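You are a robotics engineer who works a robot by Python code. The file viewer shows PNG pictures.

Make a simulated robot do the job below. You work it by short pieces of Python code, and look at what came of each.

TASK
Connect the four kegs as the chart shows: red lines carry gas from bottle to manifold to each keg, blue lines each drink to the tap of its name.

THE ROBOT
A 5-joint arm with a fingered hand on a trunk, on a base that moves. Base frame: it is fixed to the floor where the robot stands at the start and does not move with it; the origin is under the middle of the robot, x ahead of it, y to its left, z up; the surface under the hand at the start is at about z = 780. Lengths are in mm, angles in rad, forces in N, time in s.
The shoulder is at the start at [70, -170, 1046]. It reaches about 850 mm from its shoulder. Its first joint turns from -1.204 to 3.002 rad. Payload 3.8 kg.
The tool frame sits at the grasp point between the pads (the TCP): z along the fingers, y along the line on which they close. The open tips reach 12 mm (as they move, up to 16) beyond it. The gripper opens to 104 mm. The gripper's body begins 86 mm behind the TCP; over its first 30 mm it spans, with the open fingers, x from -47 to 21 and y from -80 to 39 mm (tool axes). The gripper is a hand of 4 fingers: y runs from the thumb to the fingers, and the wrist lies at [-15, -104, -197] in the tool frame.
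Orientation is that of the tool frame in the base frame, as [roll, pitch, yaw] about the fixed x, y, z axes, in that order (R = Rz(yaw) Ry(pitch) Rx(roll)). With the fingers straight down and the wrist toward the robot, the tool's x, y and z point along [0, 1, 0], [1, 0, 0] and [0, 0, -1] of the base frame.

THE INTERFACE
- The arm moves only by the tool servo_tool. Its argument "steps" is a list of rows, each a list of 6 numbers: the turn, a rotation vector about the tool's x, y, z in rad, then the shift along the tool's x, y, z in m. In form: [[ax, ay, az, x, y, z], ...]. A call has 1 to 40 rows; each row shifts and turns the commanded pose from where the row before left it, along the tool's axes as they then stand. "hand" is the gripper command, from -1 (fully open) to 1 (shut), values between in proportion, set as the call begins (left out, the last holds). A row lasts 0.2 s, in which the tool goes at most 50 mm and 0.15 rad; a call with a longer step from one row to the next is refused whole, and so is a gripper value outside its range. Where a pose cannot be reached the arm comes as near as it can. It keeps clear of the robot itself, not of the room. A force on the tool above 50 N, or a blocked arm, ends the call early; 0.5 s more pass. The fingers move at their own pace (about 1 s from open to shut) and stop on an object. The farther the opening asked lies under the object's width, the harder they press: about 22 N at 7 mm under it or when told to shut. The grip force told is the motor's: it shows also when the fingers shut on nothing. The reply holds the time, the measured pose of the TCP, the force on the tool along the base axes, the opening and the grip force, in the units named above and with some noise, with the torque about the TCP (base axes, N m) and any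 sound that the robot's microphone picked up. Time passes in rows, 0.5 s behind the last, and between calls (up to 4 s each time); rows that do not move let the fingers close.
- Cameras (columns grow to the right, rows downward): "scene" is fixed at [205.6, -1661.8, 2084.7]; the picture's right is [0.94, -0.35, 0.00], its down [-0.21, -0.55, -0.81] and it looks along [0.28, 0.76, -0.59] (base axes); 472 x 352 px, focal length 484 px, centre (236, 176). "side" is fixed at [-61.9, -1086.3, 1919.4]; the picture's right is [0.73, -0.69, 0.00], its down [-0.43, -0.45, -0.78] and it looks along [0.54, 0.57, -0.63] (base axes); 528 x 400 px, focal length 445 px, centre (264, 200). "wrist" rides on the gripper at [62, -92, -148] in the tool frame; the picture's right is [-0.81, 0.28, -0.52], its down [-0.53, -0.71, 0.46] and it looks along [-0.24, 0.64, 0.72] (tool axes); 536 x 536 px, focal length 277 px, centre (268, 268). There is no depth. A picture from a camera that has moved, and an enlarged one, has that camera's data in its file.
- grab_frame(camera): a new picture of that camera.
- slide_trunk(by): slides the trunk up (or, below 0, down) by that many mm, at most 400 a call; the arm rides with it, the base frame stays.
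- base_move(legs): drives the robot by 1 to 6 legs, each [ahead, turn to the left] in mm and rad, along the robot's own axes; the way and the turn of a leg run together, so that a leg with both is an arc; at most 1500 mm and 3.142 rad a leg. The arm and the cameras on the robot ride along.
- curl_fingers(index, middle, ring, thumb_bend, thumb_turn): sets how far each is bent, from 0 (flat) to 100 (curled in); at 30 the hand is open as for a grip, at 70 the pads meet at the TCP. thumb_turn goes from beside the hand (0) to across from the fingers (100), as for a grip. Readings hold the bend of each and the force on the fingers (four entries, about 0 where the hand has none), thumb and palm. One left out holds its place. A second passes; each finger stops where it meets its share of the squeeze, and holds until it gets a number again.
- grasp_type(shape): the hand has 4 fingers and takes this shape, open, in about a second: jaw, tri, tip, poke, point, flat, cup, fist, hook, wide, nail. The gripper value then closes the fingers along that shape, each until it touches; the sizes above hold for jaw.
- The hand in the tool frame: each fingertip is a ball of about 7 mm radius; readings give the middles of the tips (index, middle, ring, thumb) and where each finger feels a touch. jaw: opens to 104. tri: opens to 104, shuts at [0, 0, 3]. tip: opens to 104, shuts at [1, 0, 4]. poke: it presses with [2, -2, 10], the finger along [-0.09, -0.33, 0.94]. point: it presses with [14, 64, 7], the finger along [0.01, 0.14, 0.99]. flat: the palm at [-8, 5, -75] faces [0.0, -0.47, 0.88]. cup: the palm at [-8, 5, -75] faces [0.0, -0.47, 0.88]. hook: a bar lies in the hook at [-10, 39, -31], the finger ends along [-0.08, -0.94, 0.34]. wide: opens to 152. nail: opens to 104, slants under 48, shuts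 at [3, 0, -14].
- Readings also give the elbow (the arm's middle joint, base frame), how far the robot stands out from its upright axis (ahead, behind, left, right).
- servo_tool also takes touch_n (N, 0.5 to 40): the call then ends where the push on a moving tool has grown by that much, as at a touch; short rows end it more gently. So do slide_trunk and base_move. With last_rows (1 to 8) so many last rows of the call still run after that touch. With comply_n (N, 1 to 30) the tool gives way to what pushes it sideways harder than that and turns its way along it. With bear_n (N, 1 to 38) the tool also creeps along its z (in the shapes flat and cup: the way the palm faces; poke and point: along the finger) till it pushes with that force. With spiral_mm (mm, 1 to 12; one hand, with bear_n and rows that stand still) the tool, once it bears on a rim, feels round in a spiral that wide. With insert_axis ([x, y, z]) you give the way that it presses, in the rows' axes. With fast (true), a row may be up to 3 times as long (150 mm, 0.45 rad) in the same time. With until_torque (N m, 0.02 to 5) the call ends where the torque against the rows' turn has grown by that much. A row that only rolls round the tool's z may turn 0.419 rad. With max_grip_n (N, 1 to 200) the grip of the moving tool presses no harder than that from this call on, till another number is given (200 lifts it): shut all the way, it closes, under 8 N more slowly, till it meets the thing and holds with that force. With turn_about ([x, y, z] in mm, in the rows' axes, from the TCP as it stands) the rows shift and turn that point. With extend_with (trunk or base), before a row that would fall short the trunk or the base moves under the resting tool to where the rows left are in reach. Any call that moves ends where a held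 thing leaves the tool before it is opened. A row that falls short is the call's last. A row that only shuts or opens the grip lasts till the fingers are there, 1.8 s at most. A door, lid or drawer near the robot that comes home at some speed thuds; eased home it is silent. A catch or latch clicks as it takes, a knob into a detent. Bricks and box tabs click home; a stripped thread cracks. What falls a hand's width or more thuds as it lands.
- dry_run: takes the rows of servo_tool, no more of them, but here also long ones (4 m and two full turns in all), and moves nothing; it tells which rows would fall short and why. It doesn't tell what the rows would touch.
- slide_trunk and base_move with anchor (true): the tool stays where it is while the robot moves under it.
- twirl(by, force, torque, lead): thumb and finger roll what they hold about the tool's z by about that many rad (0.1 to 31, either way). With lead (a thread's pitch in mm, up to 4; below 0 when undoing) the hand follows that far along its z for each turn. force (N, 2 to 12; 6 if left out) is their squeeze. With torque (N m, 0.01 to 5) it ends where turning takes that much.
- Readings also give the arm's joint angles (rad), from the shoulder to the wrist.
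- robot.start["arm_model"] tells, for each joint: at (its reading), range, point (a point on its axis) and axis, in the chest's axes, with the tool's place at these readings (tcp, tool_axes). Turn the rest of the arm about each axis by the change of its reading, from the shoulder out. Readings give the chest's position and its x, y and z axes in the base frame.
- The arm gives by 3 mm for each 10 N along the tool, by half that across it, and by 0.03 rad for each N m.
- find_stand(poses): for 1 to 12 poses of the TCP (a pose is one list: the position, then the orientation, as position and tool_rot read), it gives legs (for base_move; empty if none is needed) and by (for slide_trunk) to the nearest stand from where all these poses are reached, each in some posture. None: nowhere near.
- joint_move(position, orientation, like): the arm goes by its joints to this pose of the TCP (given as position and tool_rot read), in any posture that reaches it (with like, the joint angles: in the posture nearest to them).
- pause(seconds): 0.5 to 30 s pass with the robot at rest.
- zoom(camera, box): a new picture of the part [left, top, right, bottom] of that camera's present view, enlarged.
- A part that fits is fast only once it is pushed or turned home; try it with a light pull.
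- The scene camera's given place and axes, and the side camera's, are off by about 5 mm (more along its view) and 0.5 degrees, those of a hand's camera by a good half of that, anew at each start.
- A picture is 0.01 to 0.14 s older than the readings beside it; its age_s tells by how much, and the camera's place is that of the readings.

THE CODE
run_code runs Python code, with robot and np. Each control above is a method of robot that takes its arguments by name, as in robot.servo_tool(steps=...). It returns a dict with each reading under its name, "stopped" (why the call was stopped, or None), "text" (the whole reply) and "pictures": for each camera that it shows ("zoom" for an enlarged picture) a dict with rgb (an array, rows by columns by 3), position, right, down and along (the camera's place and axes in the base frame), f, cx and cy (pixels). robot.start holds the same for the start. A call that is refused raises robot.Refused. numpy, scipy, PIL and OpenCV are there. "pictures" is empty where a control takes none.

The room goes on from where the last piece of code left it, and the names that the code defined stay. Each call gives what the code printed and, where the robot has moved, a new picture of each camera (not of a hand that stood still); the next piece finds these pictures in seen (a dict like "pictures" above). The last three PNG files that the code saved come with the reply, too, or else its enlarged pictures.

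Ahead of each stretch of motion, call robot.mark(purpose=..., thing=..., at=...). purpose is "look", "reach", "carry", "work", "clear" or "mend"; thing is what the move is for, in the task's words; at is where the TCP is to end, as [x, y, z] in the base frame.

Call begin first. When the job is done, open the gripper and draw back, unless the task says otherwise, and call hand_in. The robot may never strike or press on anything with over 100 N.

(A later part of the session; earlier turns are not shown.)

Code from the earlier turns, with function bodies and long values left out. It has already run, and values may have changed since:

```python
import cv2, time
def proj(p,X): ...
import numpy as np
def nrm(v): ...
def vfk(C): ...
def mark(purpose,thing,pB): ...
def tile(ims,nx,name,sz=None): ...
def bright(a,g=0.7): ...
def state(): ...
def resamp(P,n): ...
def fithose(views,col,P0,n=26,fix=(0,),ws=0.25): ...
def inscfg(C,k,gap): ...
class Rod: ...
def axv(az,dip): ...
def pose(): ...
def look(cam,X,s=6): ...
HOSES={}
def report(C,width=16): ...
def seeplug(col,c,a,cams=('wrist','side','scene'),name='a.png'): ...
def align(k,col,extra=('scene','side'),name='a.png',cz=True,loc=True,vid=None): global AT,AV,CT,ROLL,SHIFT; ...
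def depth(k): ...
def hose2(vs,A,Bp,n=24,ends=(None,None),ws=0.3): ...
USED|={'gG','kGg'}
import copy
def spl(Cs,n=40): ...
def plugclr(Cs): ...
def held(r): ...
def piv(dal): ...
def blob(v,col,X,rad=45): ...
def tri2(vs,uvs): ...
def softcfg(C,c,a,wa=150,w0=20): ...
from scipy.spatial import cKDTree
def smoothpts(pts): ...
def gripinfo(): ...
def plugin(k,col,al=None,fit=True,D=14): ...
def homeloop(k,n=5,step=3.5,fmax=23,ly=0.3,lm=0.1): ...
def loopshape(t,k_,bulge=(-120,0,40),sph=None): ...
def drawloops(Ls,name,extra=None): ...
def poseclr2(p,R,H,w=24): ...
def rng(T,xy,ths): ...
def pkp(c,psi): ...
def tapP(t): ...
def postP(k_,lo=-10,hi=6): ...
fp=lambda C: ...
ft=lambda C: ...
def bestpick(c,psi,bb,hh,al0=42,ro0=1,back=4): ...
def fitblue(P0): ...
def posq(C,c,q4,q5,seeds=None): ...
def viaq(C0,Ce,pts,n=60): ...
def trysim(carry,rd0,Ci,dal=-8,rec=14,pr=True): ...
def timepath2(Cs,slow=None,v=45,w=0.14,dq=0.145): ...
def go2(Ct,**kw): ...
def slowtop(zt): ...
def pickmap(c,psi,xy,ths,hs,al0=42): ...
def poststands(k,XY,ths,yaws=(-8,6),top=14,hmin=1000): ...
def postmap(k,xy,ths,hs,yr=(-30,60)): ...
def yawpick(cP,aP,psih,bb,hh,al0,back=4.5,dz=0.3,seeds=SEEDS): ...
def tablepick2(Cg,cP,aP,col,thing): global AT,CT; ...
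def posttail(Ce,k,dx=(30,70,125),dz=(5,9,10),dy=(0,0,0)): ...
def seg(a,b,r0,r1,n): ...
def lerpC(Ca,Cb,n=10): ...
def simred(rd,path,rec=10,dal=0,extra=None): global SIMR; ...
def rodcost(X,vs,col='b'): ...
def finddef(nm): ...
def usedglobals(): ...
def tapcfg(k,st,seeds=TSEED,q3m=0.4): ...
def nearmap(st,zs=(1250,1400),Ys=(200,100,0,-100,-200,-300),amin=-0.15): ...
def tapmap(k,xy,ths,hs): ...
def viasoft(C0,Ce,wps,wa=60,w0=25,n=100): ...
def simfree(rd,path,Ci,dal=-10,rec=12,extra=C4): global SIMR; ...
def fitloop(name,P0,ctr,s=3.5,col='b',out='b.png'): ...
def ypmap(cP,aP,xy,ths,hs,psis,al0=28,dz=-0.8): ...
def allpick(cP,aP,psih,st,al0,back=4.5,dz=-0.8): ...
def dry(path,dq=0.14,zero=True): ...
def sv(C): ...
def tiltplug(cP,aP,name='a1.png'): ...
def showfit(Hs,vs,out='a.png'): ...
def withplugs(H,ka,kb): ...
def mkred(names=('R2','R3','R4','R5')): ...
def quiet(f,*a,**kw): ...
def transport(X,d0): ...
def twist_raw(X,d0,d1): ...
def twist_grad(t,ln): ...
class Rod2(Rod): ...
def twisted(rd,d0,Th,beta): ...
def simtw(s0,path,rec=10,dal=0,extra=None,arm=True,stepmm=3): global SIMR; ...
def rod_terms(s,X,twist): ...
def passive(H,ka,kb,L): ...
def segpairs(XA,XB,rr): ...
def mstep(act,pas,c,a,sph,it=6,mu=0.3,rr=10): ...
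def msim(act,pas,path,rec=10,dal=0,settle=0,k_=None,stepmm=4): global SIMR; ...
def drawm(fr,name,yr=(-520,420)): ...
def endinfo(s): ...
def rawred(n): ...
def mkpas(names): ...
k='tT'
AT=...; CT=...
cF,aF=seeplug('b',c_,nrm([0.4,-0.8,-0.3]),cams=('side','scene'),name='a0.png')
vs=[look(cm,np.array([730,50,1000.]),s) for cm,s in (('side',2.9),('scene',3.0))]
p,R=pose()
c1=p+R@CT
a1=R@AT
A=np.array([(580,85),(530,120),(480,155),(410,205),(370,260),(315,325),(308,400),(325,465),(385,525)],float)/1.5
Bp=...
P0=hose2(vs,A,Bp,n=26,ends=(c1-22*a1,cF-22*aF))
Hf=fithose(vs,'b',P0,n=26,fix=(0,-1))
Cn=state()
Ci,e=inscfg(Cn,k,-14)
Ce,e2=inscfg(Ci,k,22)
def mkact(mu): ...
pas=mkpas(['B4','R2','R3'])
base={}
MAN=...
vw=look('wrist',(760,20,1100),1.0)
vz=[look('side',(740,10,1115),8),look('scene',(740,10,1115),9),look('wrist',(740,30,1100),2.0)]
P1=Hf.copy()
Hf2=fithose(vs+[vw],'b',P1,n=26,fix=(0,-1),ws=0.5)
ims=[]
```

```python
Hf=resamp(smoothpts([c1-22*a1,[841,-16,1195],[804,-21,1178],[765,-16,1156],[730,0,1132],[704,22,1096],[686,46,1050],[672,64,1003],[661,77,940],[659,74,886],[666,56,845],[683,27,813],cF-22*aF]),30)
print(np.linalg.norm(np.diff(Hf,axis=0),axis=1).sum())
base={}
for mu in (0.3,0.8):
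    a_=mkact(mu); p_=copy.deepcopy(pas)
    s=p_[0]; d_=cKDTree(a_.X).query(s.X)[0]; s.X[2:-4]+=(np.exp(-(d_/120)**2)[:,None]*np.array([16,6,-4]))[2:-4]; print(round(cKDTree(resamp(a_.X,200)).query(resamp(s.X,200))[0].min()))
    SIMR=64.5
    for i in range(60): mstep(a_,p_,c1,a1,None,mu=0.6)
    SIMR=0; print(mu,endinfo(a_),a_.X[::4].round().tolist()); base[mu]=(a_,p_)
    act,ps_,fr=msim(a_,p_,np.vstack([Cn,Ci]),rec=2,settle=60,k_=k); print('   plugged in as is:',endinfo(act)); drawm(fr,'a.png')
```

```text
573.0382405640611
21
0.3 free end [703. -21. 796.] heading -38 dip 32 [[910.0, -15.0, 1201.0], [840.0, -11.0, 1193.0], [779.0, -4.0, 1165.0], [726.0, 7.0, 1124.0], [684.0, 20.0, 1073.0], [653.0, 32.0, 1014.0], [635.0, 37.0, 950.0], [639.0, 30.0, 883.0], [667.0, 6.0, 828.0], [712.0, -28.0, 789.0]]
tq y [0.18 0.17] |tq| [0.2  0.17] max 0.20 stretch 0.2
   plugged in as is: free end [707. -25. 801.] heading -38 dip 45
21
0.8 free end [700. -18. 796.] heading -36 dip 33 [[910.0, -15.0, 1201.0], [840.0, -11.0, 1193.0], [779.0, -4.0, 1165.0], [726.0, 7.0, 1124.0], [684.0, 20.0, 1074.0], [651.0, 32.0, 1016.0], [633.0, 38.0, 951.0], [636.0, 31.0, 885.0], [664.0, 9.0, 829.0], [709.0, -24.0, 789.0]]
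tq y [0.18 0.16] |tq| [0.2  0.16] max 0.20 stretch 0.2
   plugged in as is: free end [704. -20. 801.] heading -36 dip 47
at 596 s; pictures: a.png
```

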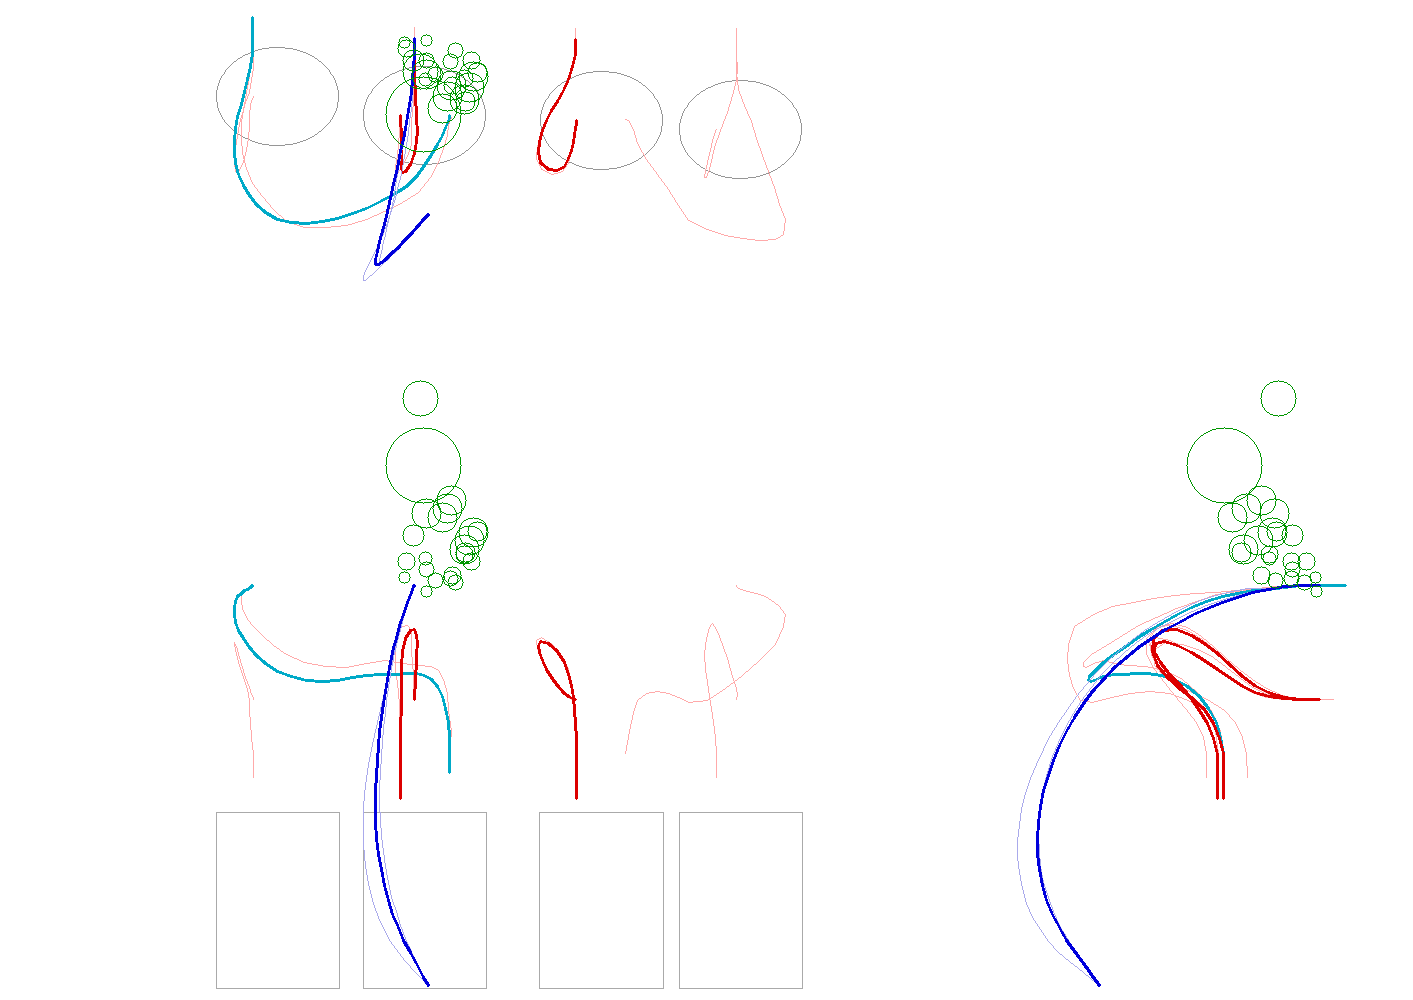

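```python
for z in (1220,1260,1320,1400):
    s=''
    for Y in (0,-60,-120,-180,-240):
        for X in range(700,930,10):
            C=softcfg(Cn,np.array([X,Y,z],float),axv(15,-15-(z-1200)/6),wa=30,w0=5); p_,R_=[x[0] for x in vfk(C)[:2]]
            if np.linalg.norm(p_+R_@CT-[X,Y,z])<4: s+='| Y%d X%d a%s'%(Y,X,(R_@AT).round(1)); break
    print(z,s)
MAN={'M3':[((872,-80,1225),axv(12,-5)),((875,-190,1240),axv(15,-5)),((893,-150,1212),axv(8,0)),((903,-70,1205),axv(2,0))],
     'M4':[((840,-40,1270),axv(15,-15)),((835,-130,1300),axv(22,-20)),((870,-220,1270),axv(15,-8)),((890,-170,1212),axv(8,0)),((903,-70,1205),axv(2,0))]}
RES={}
for nm,wp in MAN.items():
    pth=viasoft(Cn,Ce,wp,n=80); print(nm,report(pth,12),round(min(sv(C) for C in pth),2),plugclr(pth),len(timepath2(pth)))
    for mu in base:
        act,ps_,fr=msim(*base[mu],np.vstack([pth,Ci]),rec=10,settle=40,k_=k); print('  ',mu,endinfo(act),[(f[0][-1].round().tolist()[:2],round(np.degrees(np.arctan2(*(f[0][-1]-f[0][-3])[1::-1])))) for f in fr]); drawm(fr,nm+'.png')
```

```text
1220 | Y0 X700 a[0.8 0.3 0.4]| Y-60 X720 a[0.9 0.3 0.4]| Y-120 X720 a[0.8 0.3 0.4]| Y-180 X760 a[0.9 0.3 0.4]| Y-240 X700 a[ 0.1 -0.6 -0.8]
1260 | Y0 X720 a[0.8 0.3 0.5]| Y-60 X730 a[0.8 0.3 0.5]| Y-120 X730 a[0.7 0.2 0.7]| Y-180 X720 a[ 0.5  0.2 -0.9]| Y-240 X730 a[ 0.2 -0.4 -0.9]
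1320 | Y0 X730 a[0.8 0.2 0.6]| Y-60 X740 a[0.8 0.3 0.6]| Y-120 X750 a[0.7 0.3 0.6]| Y-180 X730 a[ 0.5  0.1 -0.9]| Y-240 X820 a[0.8 0.1 0.6]
1400 | Y0 X740 a[0.7 0.2 0.7]| Y-60 X750 a[0.7 0.2 0.7]| Y-120 X760 a[0.6 0.2 0.7]| Y-180 X810 a[0.7 0.1 0.7]| Y-240 X830 a[0.7 0.1 0.7]
M3 fing 47@79 hand 92@79 arm 190@79 body 390@0 self 210@0 cam 90@0 hose 61@0 jlim 0.12 0.37 (np.float64(17.0), np.float64(85.0)) 13
tq y [ 0.18  0.29  0.28  0.36  0.41  0.39  0.31  0.16  0.01 -0.04] |tq| [0.2  0.29 0.29 0.37 0.41 0.4  0.4  0.47 0.57 0.54] max 0.59 stretch 1.8
   0.3 free end [720. -69. 802.] heading 107 dip 46 [([720.0, -34.0], -37), ([721.0, -35.0], -37), ([721.0, -33.0], 39), ([714.0, -27.0], 86), ([713.0, -27.0], 91), ([712.0, -26.0], 96), ([711.0, -26.0], 99), ([710.0, -26.0], 103), ([710.0, -27.0], 107), ([710.0, -29.0], 106), ([715.0, -52.0], 106)]
tq y [ 0.18  0.29  0.28  0.37  0.41  0.39  0.31  0.16  0.02 -0.04] |tq| [0.2  0.29 0.29 0.38 0.41 0.4  0.41 0.47 0.57 0.54] max 0.59 stretch 1.8
   0.8 free end [713. -47. 802.] heading 107 dip 45 [([717.0, -30.0], -36), ([718.0, -30.0], -36), ([718.0, -30.0], 37), ([710.0, -25.0], 87), ([709.0, -25.0], 93), ([708.0, -24.0], 97), ([707.0, -24.0], 100), ([707.0, -25.0], 104), ([706.0, -26.0], 108), ([706.0, -26.0], 107), ([707.0, -30.0], 108)]
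M4 fing 47@79 hand 92@79 arm 190@79 body 390@0 self 207@10 cam 90@0 hose 61@0 jlim 0.12 0.37 (np.float64(17.0), np.float64(86.0)) 18
tq y [ 0.18  0.29  0.26  0.35  0.41  0.41  0.39  0.28  0.06 -0.04] |tq| [0.2  0.29 0.26 0.35 0.42 0.42 0.39 0.41 0.52 0.54] max 0.59 stretch 1.7
   0.3 free end [727. -71. 802.] heading 104 dip 46 [([720.0, -34.0], -37), ([721.0, -35.0], -43), ([721.0, -36.0], 31), ([722.0, -35.0], 82), ([722.0, -35.0], 91), ([722.0, -35.0], 94), ([721.0, -33.0], 94), ([721.0, -32.0], 97), ([719.0, -33.0], 104), ([720.0, -35.0], 105), ([722.0, -54.0], 104)]
tq y [ 0.18  0.28  0.26  0.36  0.41  0.41  0.39  0.28  0.06 -0.04] |tq| [0.2  0.28 0.27 0.36 0.43 0.42 0.39 0.41 0.53 0.54] max 0.59 stretch 1.8
   0.8 free end [721. -51. 801.] heading 105 dip 45 [([717.0, -30.0], -36), ([717.0, -30.0], -39), ([718.0, -30.0], 40), ([718.0, -30.0], 85), ([718.0, -30.0], 93), ([718.0, -30.0], 95), ([718.0, -29.0], 95), ([717.0, -29.0], 98), ([716.0, -30.0], 104), ([716.0, -30.0], 106), ([717.0, -34.0], 105)]
at 596 s; pictures: M3.png, M4.png
```

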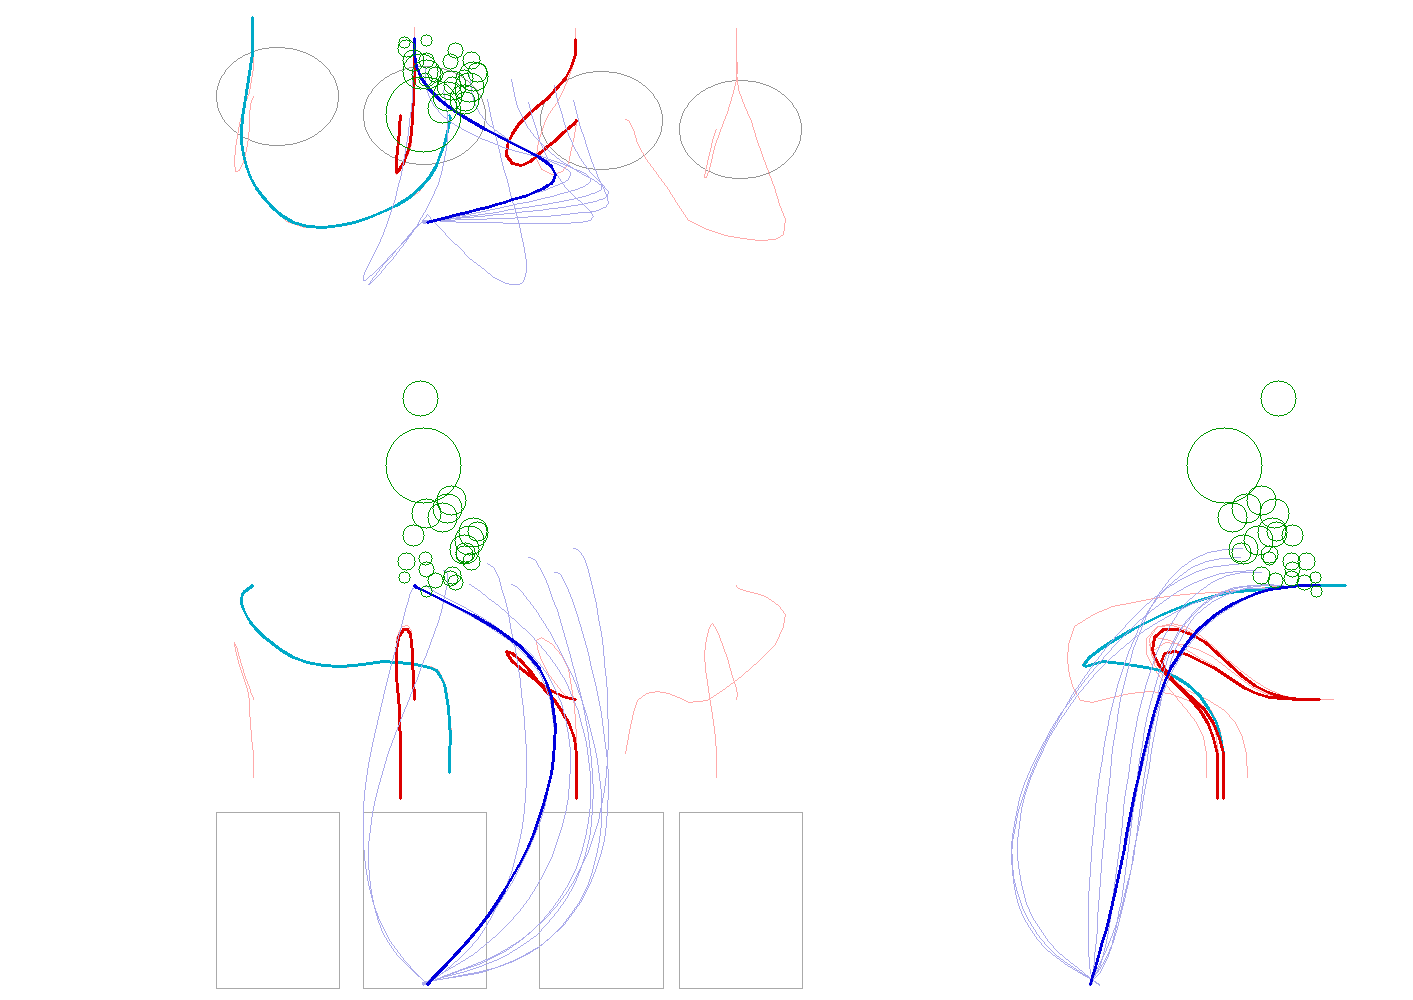

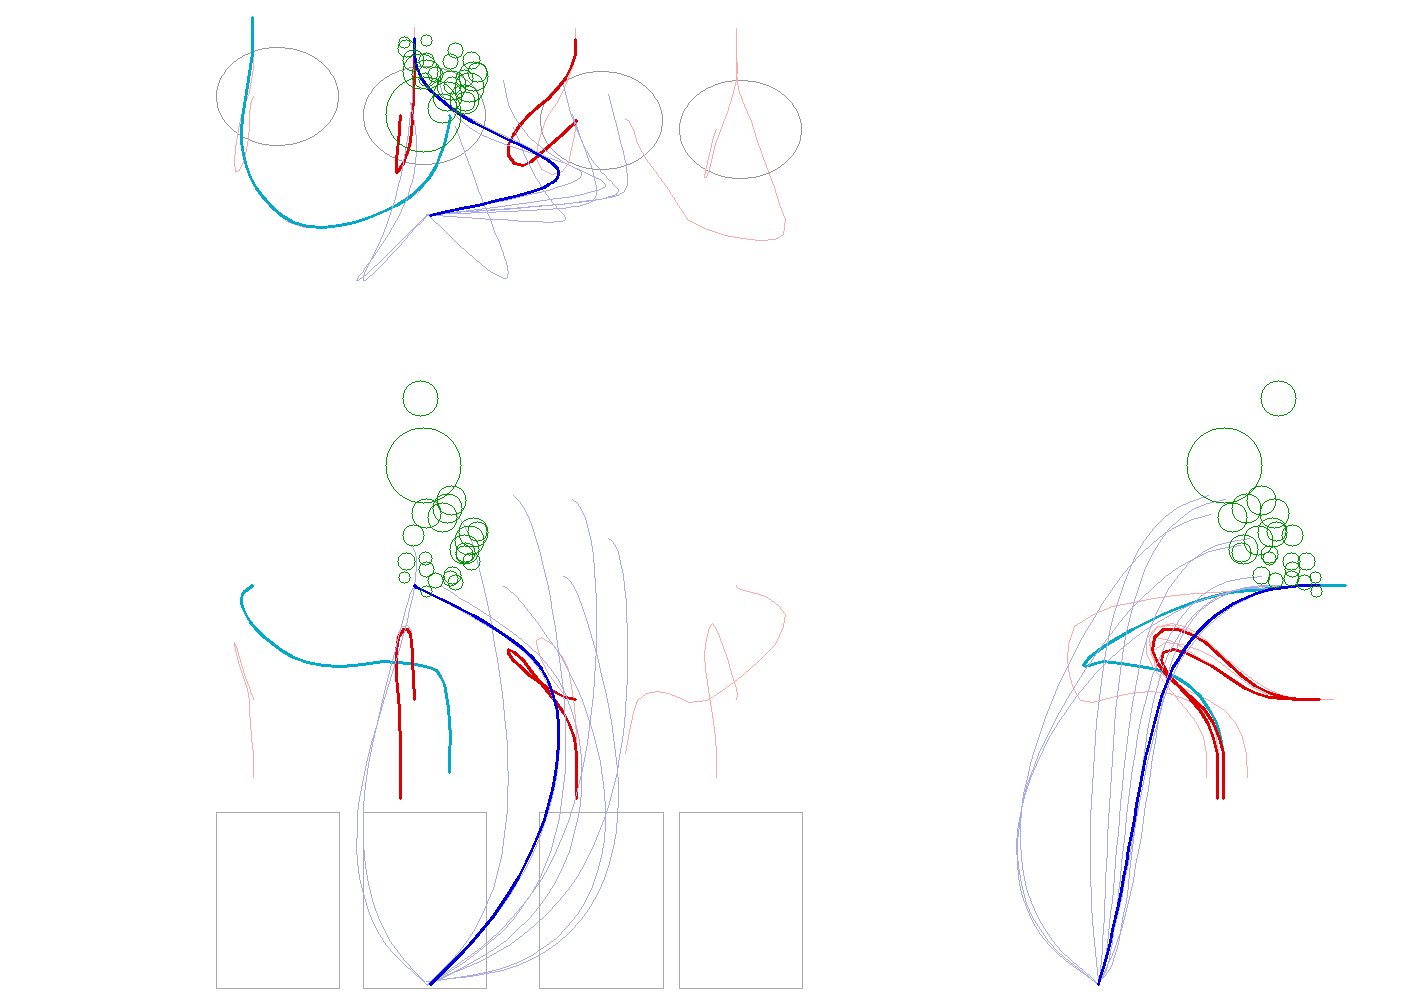

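```python
MAN={'M5':[((875,-55,1228),axv(10,-6)),((872,-110,1230),axv(14,-6)),((892,-85,1210),axv(6,0))],
     'M6':[((870,-65,1235),axv(10,-8)),((868,-135,1235),axv(14,-8)),((892,-95,1210),axv(6,0))]}
for nm,wp in MAN.items():
    pth=viasoft(Cn,Ce,wp,n=80); print(nm,report(pth,12),round(min(sv(C) for C in pth),2),plugclr(pth),len(timepath2(pth)))
    for mu in base:
        act,ps_,fr=msim(*base[mu],np.vstack([pth,Ci]),rec=10,settle=60,k_=k); print('  ',mu,endinfo(act),[(f[0][-1].round().tolist()[:2],round(np.degrees(np.arctan2(*(f[0][-1]-f[0][-3])[1::-1])))) for f in fr]); drawm(fr,nm+'.png')
```

```text
M5 fing 47@79 hand 92@79 arm 190@79 body 390@0 self 210@6 cam 90@0 hose 61@0 jlim 0.12 0.37 (np.float64(17.0), np.float64(86.0)) 11
tq y [0.18 0.28 0.29 0.27 0.31 0.31 0.28 0.24 0.21 0.24] |tq| [0.2  0.28 0.29 0.28 0.32 0.37 0.38 0.38 0.39 0.41] max 0.41 stretch -0.1
   0.3 free end [711. -41. 788.] heading 155 dip -1 [([720.0, -34.0], -37), ([720.0, -35.0], -40), ([721.0, -35.0], -33), ([721.0, -35.0], 20), ([717.0, -30.0], 71), ([713.0, -28.0], 91), ([712.0, -27.0], 98), ([710.0, -27.0], 105), ([708.0, -27.0], 114), ([703.0, -28.0], 137), ([688.0, -30.0], 155)]
tq y [0.18 0.28 0.29 0.27 0.31 0.31 0.28 0.24 0.22 0.25] |tq| [0.2  0.28 0.29 0.28 0.32 0.37 0.38 0.39 0.39 0.42] max 0.42 stretch -0.1
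   0.8 free end [719. -43. 788.] heading 154 dip -1 [([717.0, -30.0], -36), ([717.0, -30.0], -38), ([718.0, -30.0], -31), ([718.0, -30.0], 25), ([714.0, -27.0], 70), ([709.0, -25.0], 93), ([708.0, -25.0], 100), ([706.0, -25.0], 108), ([704.0, -26.0], 118), ([701.0, -28.0], 138), ([696.0, -32.0], 154)]
M6 fing 47@79 hand 92@79 arm 190@79 body 390@0 self 210@6 cam 90@0 hose 61@0 jlim 0.12 0.37 (np.float64(17.0), np.float64(86.0)) 12
tq y [0.18 0.28 0.28 0.27 0.34 0.3  0.29 0.26 0.22 0.25] |tq| [0.2  0.28 0.28 0.28 0.35 0.35 0.36 0.38 0.39 0.42] max 0.42 stretch -0.0
   0.3 free end [711. -40. 788.] heading 154 dip -1 [([720.0, -34.0], -37), ([720.0, -35.0], -40), ([721.0, -35.0], -26), ([721.0, -34.0], 41), ([715.0, -29.0], 83), ([713.0, -28.0], 91), ([713.0, -27.0], 92), ([710.0, -26.0], 103), ([708.0, -26.0], 114), ([702.0, -28.0], 138), ([688.0, -29.0], 155)]
tq y [0.18 0.28 0.28 0.28 0.34 0.3  0.29 0.26 0.22 0.25] |tq| [0.2  0.28 0.28 0.28 0.35 0.35 0.37 0.39 0.4  0.42] max 0.42 stretch 0.0
   0.8 free end [719. -43. 788.] heading 154 dip -1 [([717.0, -30.0], -36), ([717.0, -30.0], -38), ([718.0, -30.0], -22), ([717.0, -30.0], 43), ([711.0, -26.0], 85), ([709.0, -25.0], 93), ([709.0, -25.0], 94), ([707.0, -25.0], 105), ([704.0, -26.0], 117), ([701.0, -28.0], 138), ([696.0, -32.0], 154)]
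at 596 s; pictures: M5.png, M6.png
```

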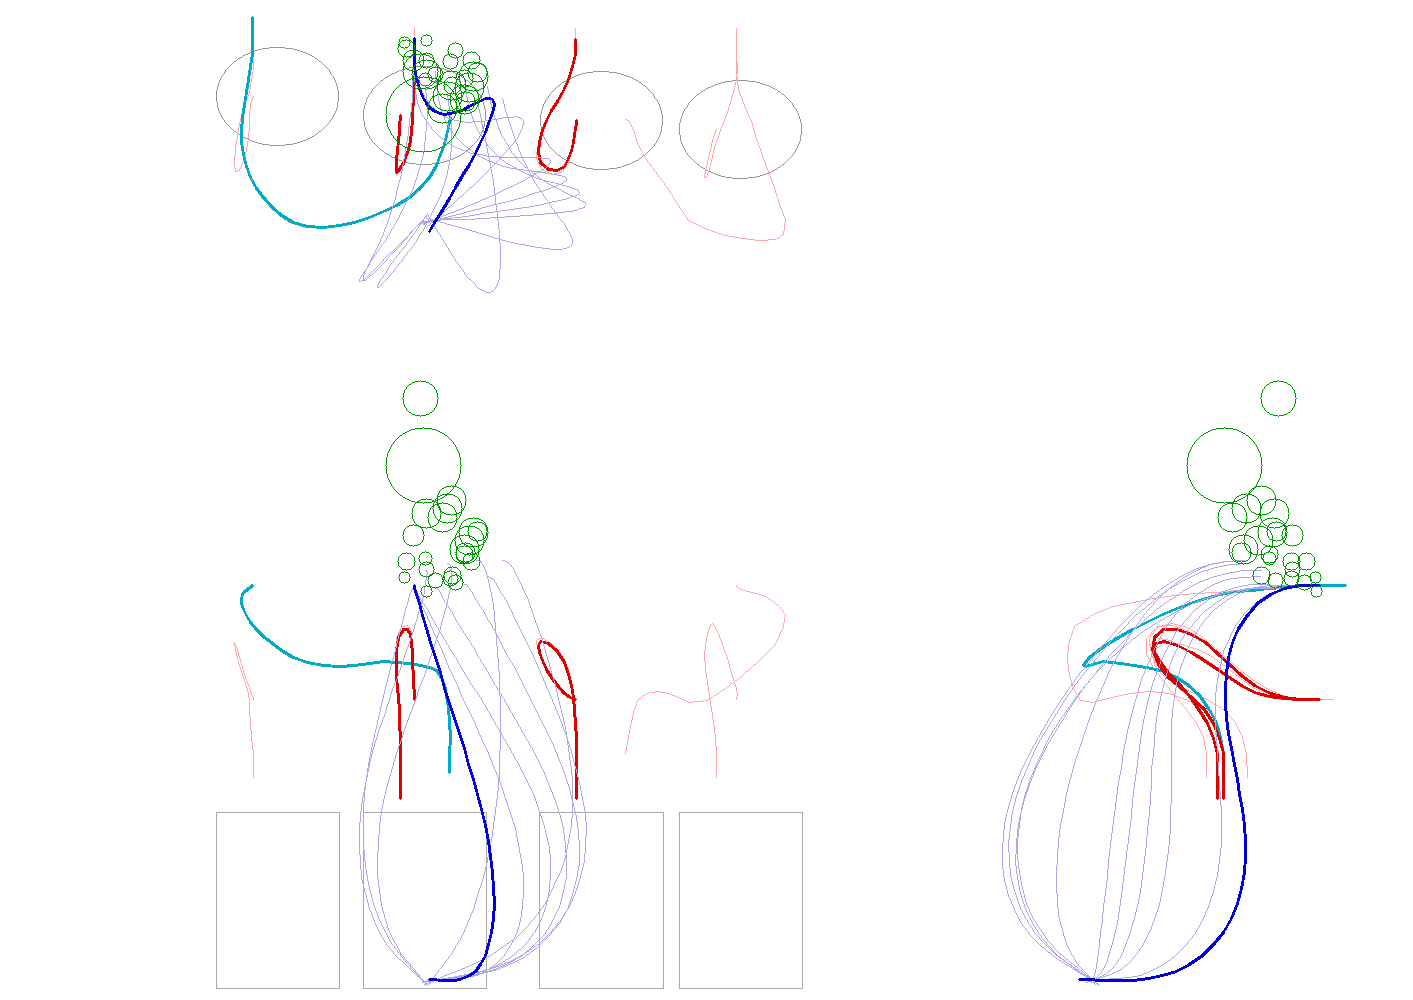

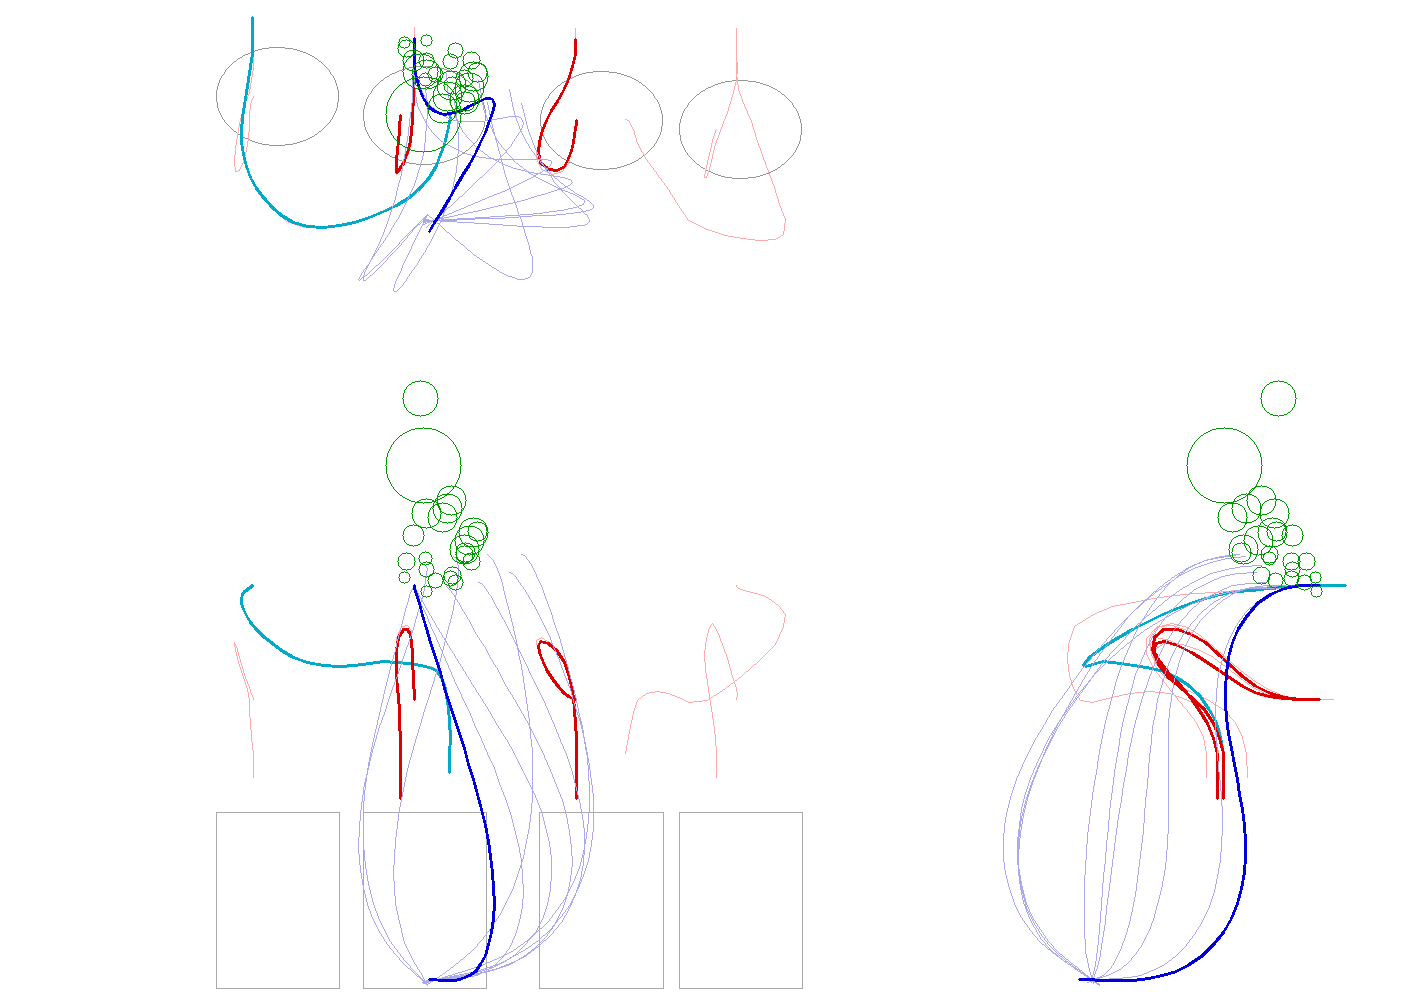

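```python
for dp,z_,al0 in ((25,796,18),(45,802,0)):
    print(dp); ypmap(np.array([715,-50,z_],float),axv(105,dp),Cn[:2],(30,36,42,50,58,66),(1050,1100,1160,1220,1280,1340,1395),(98,105,112),al0=al0,dz=0)
```

```text
25
                 1050            1100            1160            1220            1280            1340            1395
  30   p105 20/-0 c31               .               .               .               .               .               .
  36                .  p112 20/-0 c27               .               .               .               .               .
  42                .               .  p105 19/-0 c30               .               .               .               .
  50                .               .               .  p105 19/-0 c31               .               .               .
  58                .               .               .               .   p105 17/0 c29   p98 21/-5 c42               .
  66                .               .               .               .               .   p112 18/0 c27   p98 19/-1 c35
45
                 1050            1100            1160            1220            1280            1340            1395
  30                .   p98 -10/-1 c1   p98 -8/-1 c30   p98 -7/-1 c31   p98 -5/-1 c30   p98 -3/-0 c30   p98 -1/-0 c29
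  36                .               .               .  p98 -11/-1 c32   p98 -8/-1 c31   p98 -5/-1 c31   p98 -3/-1 c30
  42                .               .               .               .               .   p98 -8/-2 c32   p98 -5/-1 c31
  50                .               .               .   p105 4/-5 c37               .  p98 -10/-4 c35   p98 -6/-2 c33
  58                .               .               .               .   p112 6/-2 c31               .  p105 -7/-4 c37
  66                .               .               .               .               .   p105 3/-2 c33  p105 -0/-4 c35
at 596 s; pictures: none, as the robot has not moved
```

```python
Cx=softcfg(Cn,np.array([874,-85,1228.]),axv(12,-5),wa=60,w0=25); Cy=softcfg(Cx,np.array([876,-205,1240.]),axv(15,-5),wa=60,w0=25)
pth=spl([Cn,Cx,Cy],40); print(report(pth,12),plugclr(pth),min(sv(C) for C in pth))
mark('mend','the Tonic blue line, to lay its free end over',vfk(Cy)[0][0])
r=go2(timepath2(pth,v=24,w=0.08))
vs=[look(cm,np.array([750,-100,1000.]),s) for cm,s in (('side',2.9),('scene',3.0))]; tile([cv2.resize(bright(v['rgb']),None,fx=1.5,fy=1.5) for v in vs],2,'a1.png')
```

```text
fing 51@0 hand 95@0 arm 191@0 body 390@0 self 210@0 cam 90@0 hose 61@0 jlim 0.12 (np.float64(20.0), np.float64(86.0)) 0.3778546572800142
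t 598.9 stop None | p [ 867.6 -205.2 1243.6] F [-0.1  0.2 -0.1] T [0.0, 0.0, 0.02] w 12.7 gf 9.9 | base [ 73.9 -48.6] 42.0 h 1395.3 q [ 0.478  1.021  1.614 -1.806  1.895] | model err [1.1 0.3 1.7] [ 0.001 -0.002  0.   ]
    {'touch': [[0.6, 6.3, 3.8], None, None, [0.9, -8.5, 1.7]], "joints allow a turn about the tool's z of": [0.0, 0.0]}
   rows 12 dq [-0.288 -0.005 -0.002  0.006 -0.003  0.003]
at 599 s; pictures: scene, wrist, side, a1.png
```

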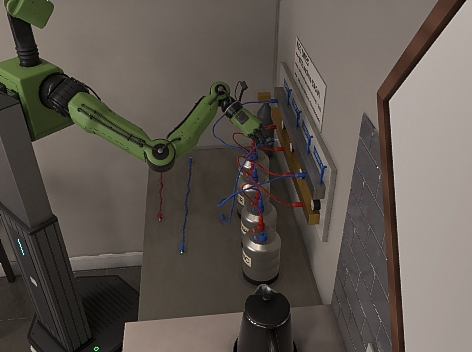

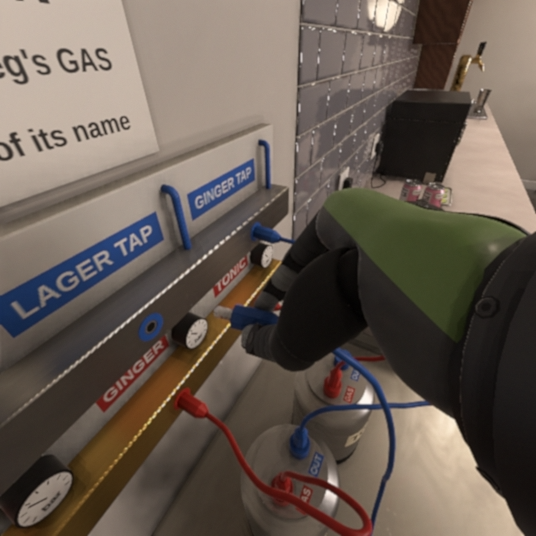

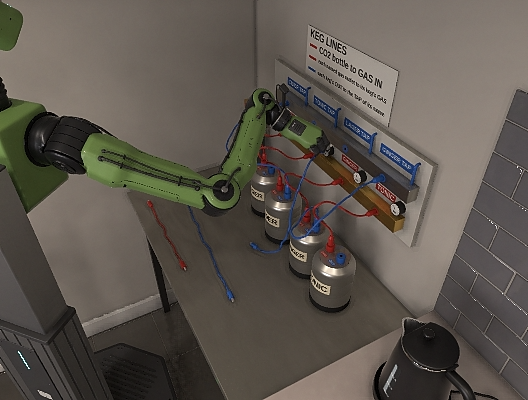

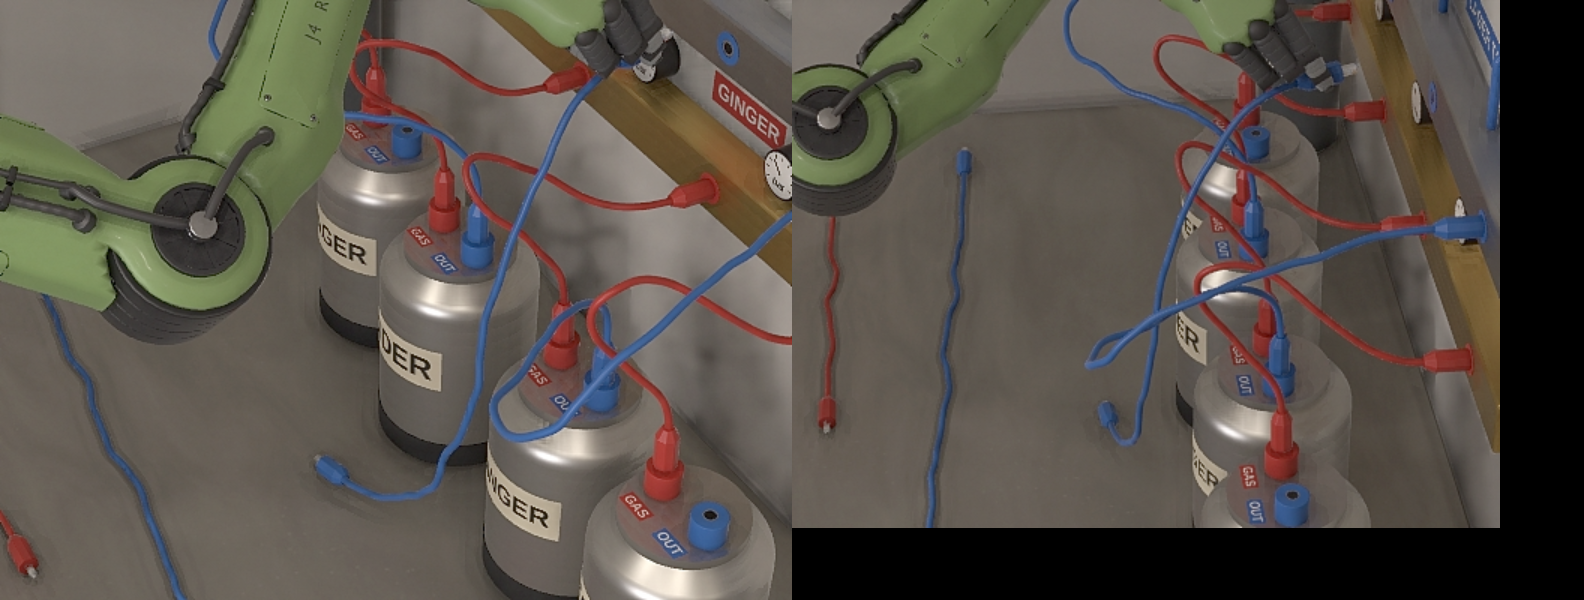

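```python
Cn=state(); pth=viasoft(Cn,Ce,[((893,-150,1213),axv(8,0)),((902,-70,1205),axv(2,0))],n=50); print(report(pth,12),plugclr(pth),min(sv(C) for C in pth))
mark('carry','the blue line\'s plug to the TONIC tap',vfk(Ce)[0][0])
r=go2(timepath2(pth,v=26,w=0.08))
if r is not None and held(r):
    ps=align(k,'b')
    def findfree(X,a0,name='a0.png'):
        vs=[look(cm,np.array(X,float),7) for cm in ('side','scene')]
        c_=tri2(vs,[blob(v,'b',np.array(X,float),55) for v in vs]); return seeplug('b',c_,a0,cams=('side','scene'),name=name)
    cF,aF=findfree((715,-50,795),axv(105,25))
```

```text
fing 47@49 hand 92@49 arm 190@49 body 390@49 self 211@49 cam 90@49 hose 65@49 jlim 0.20 (np.float64(17.0), np.float64(89.0)) 0.3749472842778472
t 602.7 stop None | p [ 905.5  -18.1 1207.6] F [-0.3  0.2  0.6] T [-0.01, -0.02, 0.01] w 12.7 gf 9.7 | base [ 74.  -48.6] 42.0 h 1395.3 q [ 0.944  0.599  1.173 -1.782  2.183] | model err [1.  0.5 0.5] [-0.001 -0.001 -0.   ]
    {'touch': [[0.4, 6.3, 4.5], None, None, [0.5, -9.1, 2.0]], "joints allow a turn about the tool's z of": [0.0, 0.0]}
   rows 11 dq [-0.288 -0.006 -0.     0.014 -0.007  0.004]
holes ['tT', 'tL', 'kLo'] tool shift [-0.1 -0.3  1.3] rot [ 0.0021 -0.0045 -0.0003] res 1.9
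hole: wrist [-0.2 -0.2 -0.1] 1.12 | wrist only tip [-24.9   1.1   6.1] score 0.88 | depth by 47 points: +0.0 profile 5 10 10 13 14 14 25 16 16 10 11 10 10
in hand [ 3.3 -1.4  7.2] slant 28.6 yaw -2.4 mid -1.8 | tip - hole [-24.9   1.1   6.1] axis [0.992 0.012 0.122]
plug at [719.7 -42.9 791.8] axis [-0.452  0.871 -0.192] heading 117.4 dip 11.1 mask fit [720.4 -42.8 790.9]
at 606 s; pictures: scene, wrist, side, a.png, a0.png
```

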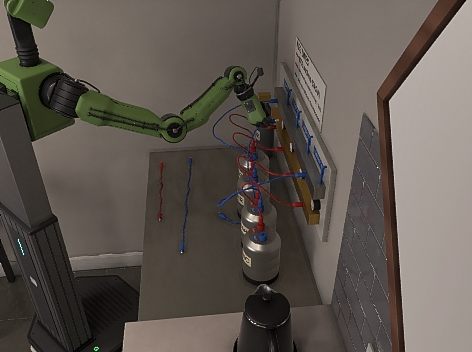

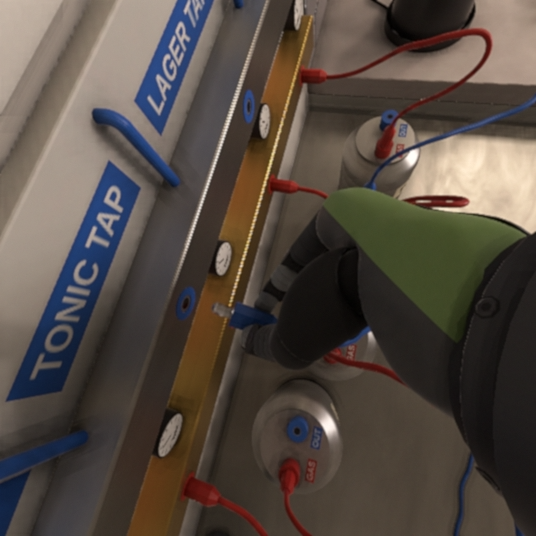

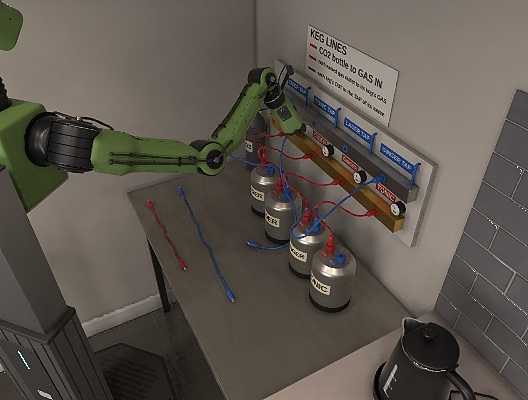

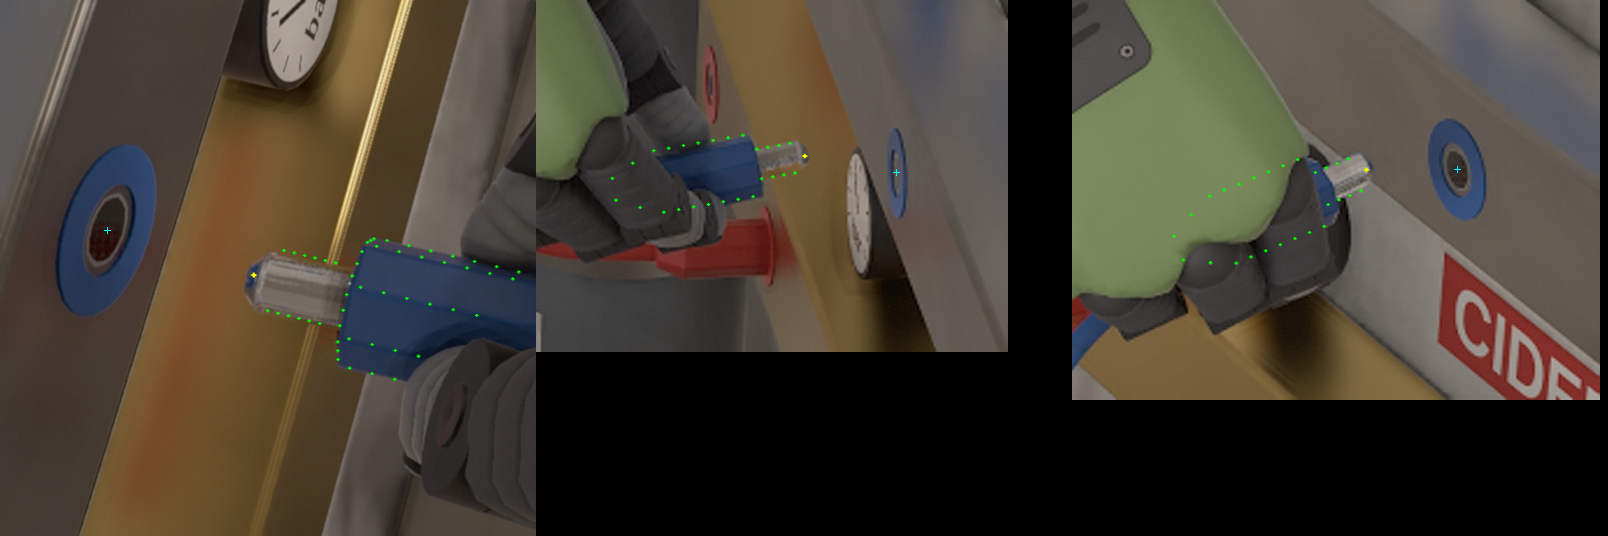

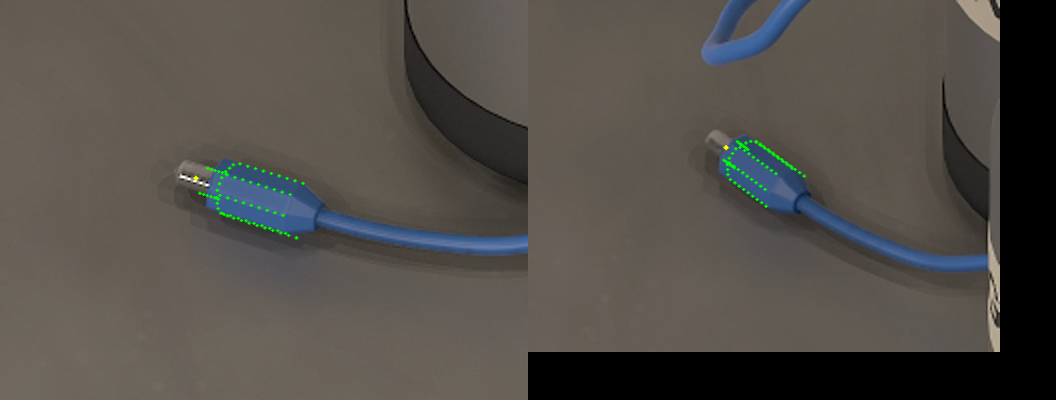

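```python
r=plugin(k,'b',33,fit=False)
if k not in USED and depth(k)>9 and r['grip_width']>4: r=homeloop(k,n=3,step=4.0,fmax=20)
print(k in USED)
```

```text
fing 28@5 hand 71@5 arm 166@5 body 390@0 self 210@0 cam 90@4 hose 63@1 jlim 0.23
t 608.0 stop None | p [ 928.9  -16.7 1201.9] F [-0.4 -0.5  0. ] T [-0.01, -0.01, 0.0] w 11.5 gf 9.8 | base [ 74.  -48.6] 42.0 h 1395.3 q [ 1.086  0.586  0.906 -1.691  2.189] | model err [ 0.5  0.9 -0.1] [-0.001  0.    -0.   ]
    {'touch': [[1.6, 7.1, 4.5], None, None, [1.7, -9.1, 3.9]], "joints allow a turn about the tool's z of": [0.0, 0.0]}
in hand [ 5.6 -1.3  5.9] slant 9.9 yaw -3.2 score 0.94 tip - hole [-1.9 -4.9  8.2] axis [ 0.922 -0.196  0.334]
STOP after tohole
False
at 609 s; pictures: scene, wrist, side, a1.png
```

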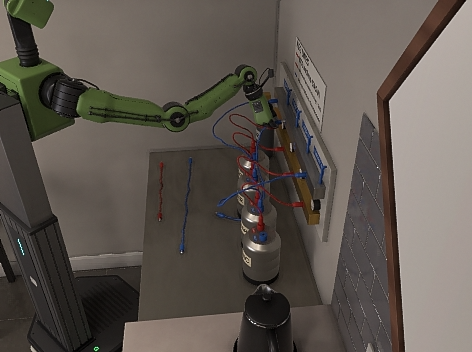

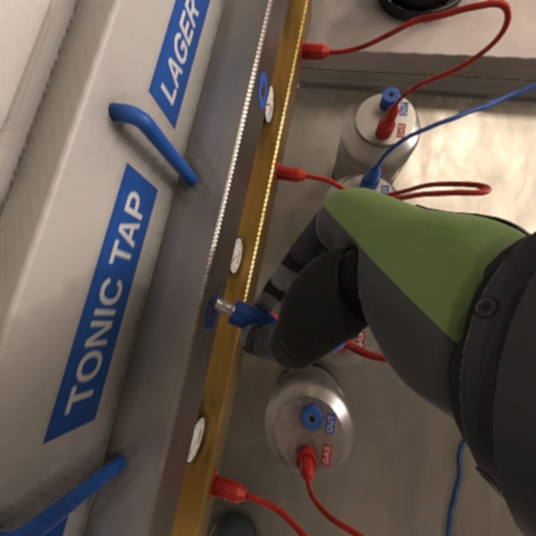

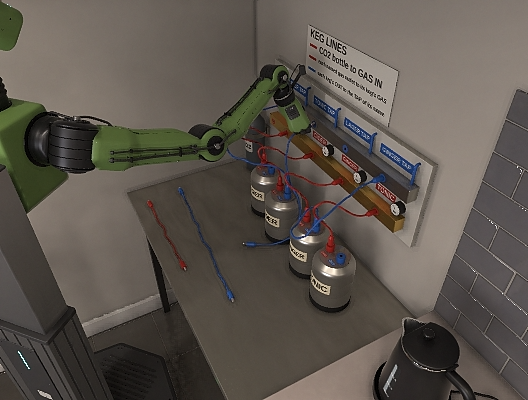

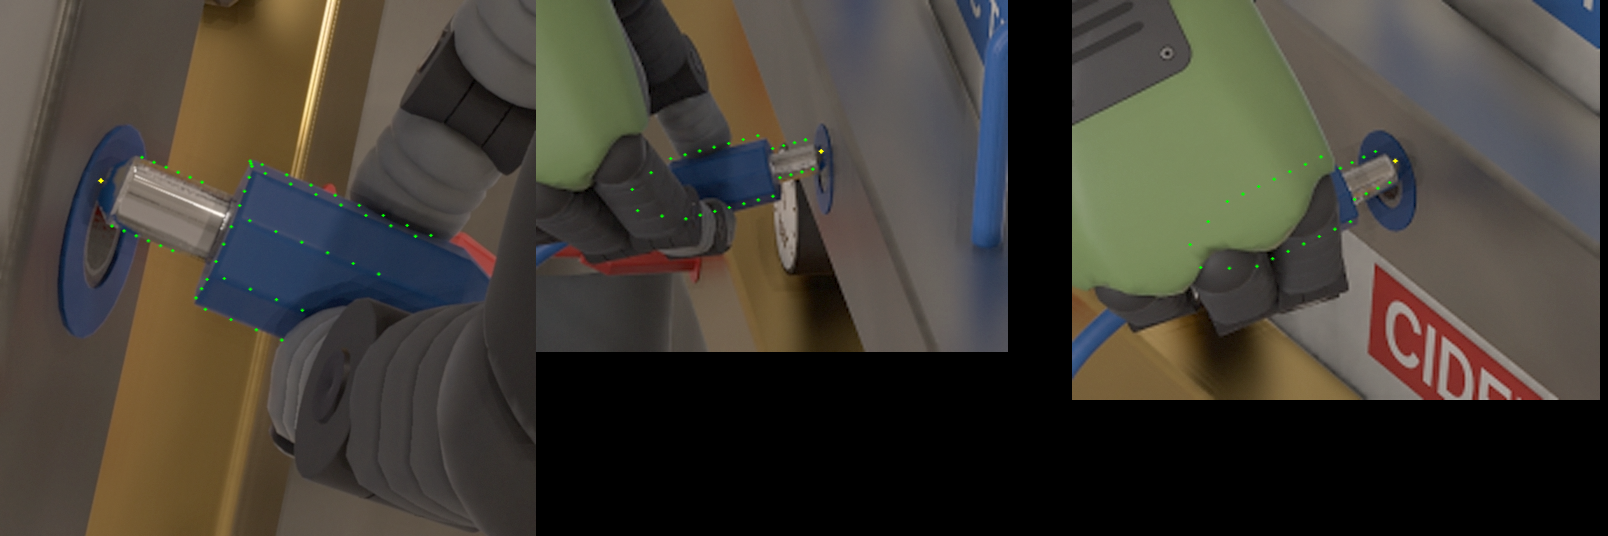

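```python
CT,AT=piv(4); ps=align(k,'b',loc=False); gripinfo()
```

```text
hole: wrist [ 0.5 -1.2  0.1] 0.53 | wrist only tip [-4.  -9.3 12.2] score 0.90 | depth by 50 points: +0.0 profile 12 16 16 15 18 26 38 25 22 18 19 19 15
in hand [ 6.2 -1.3  4.8] slant -2.3 yaw -1.8 mid -1.7 | tip - hole [-4.  -9.3 12.2] axis [ 0.82  -0.312  0.481]
[ 6.2 -1.4  4.7] pinch beyond axis -1.8 back 5.5
at 613 s; pictures: a.png
```

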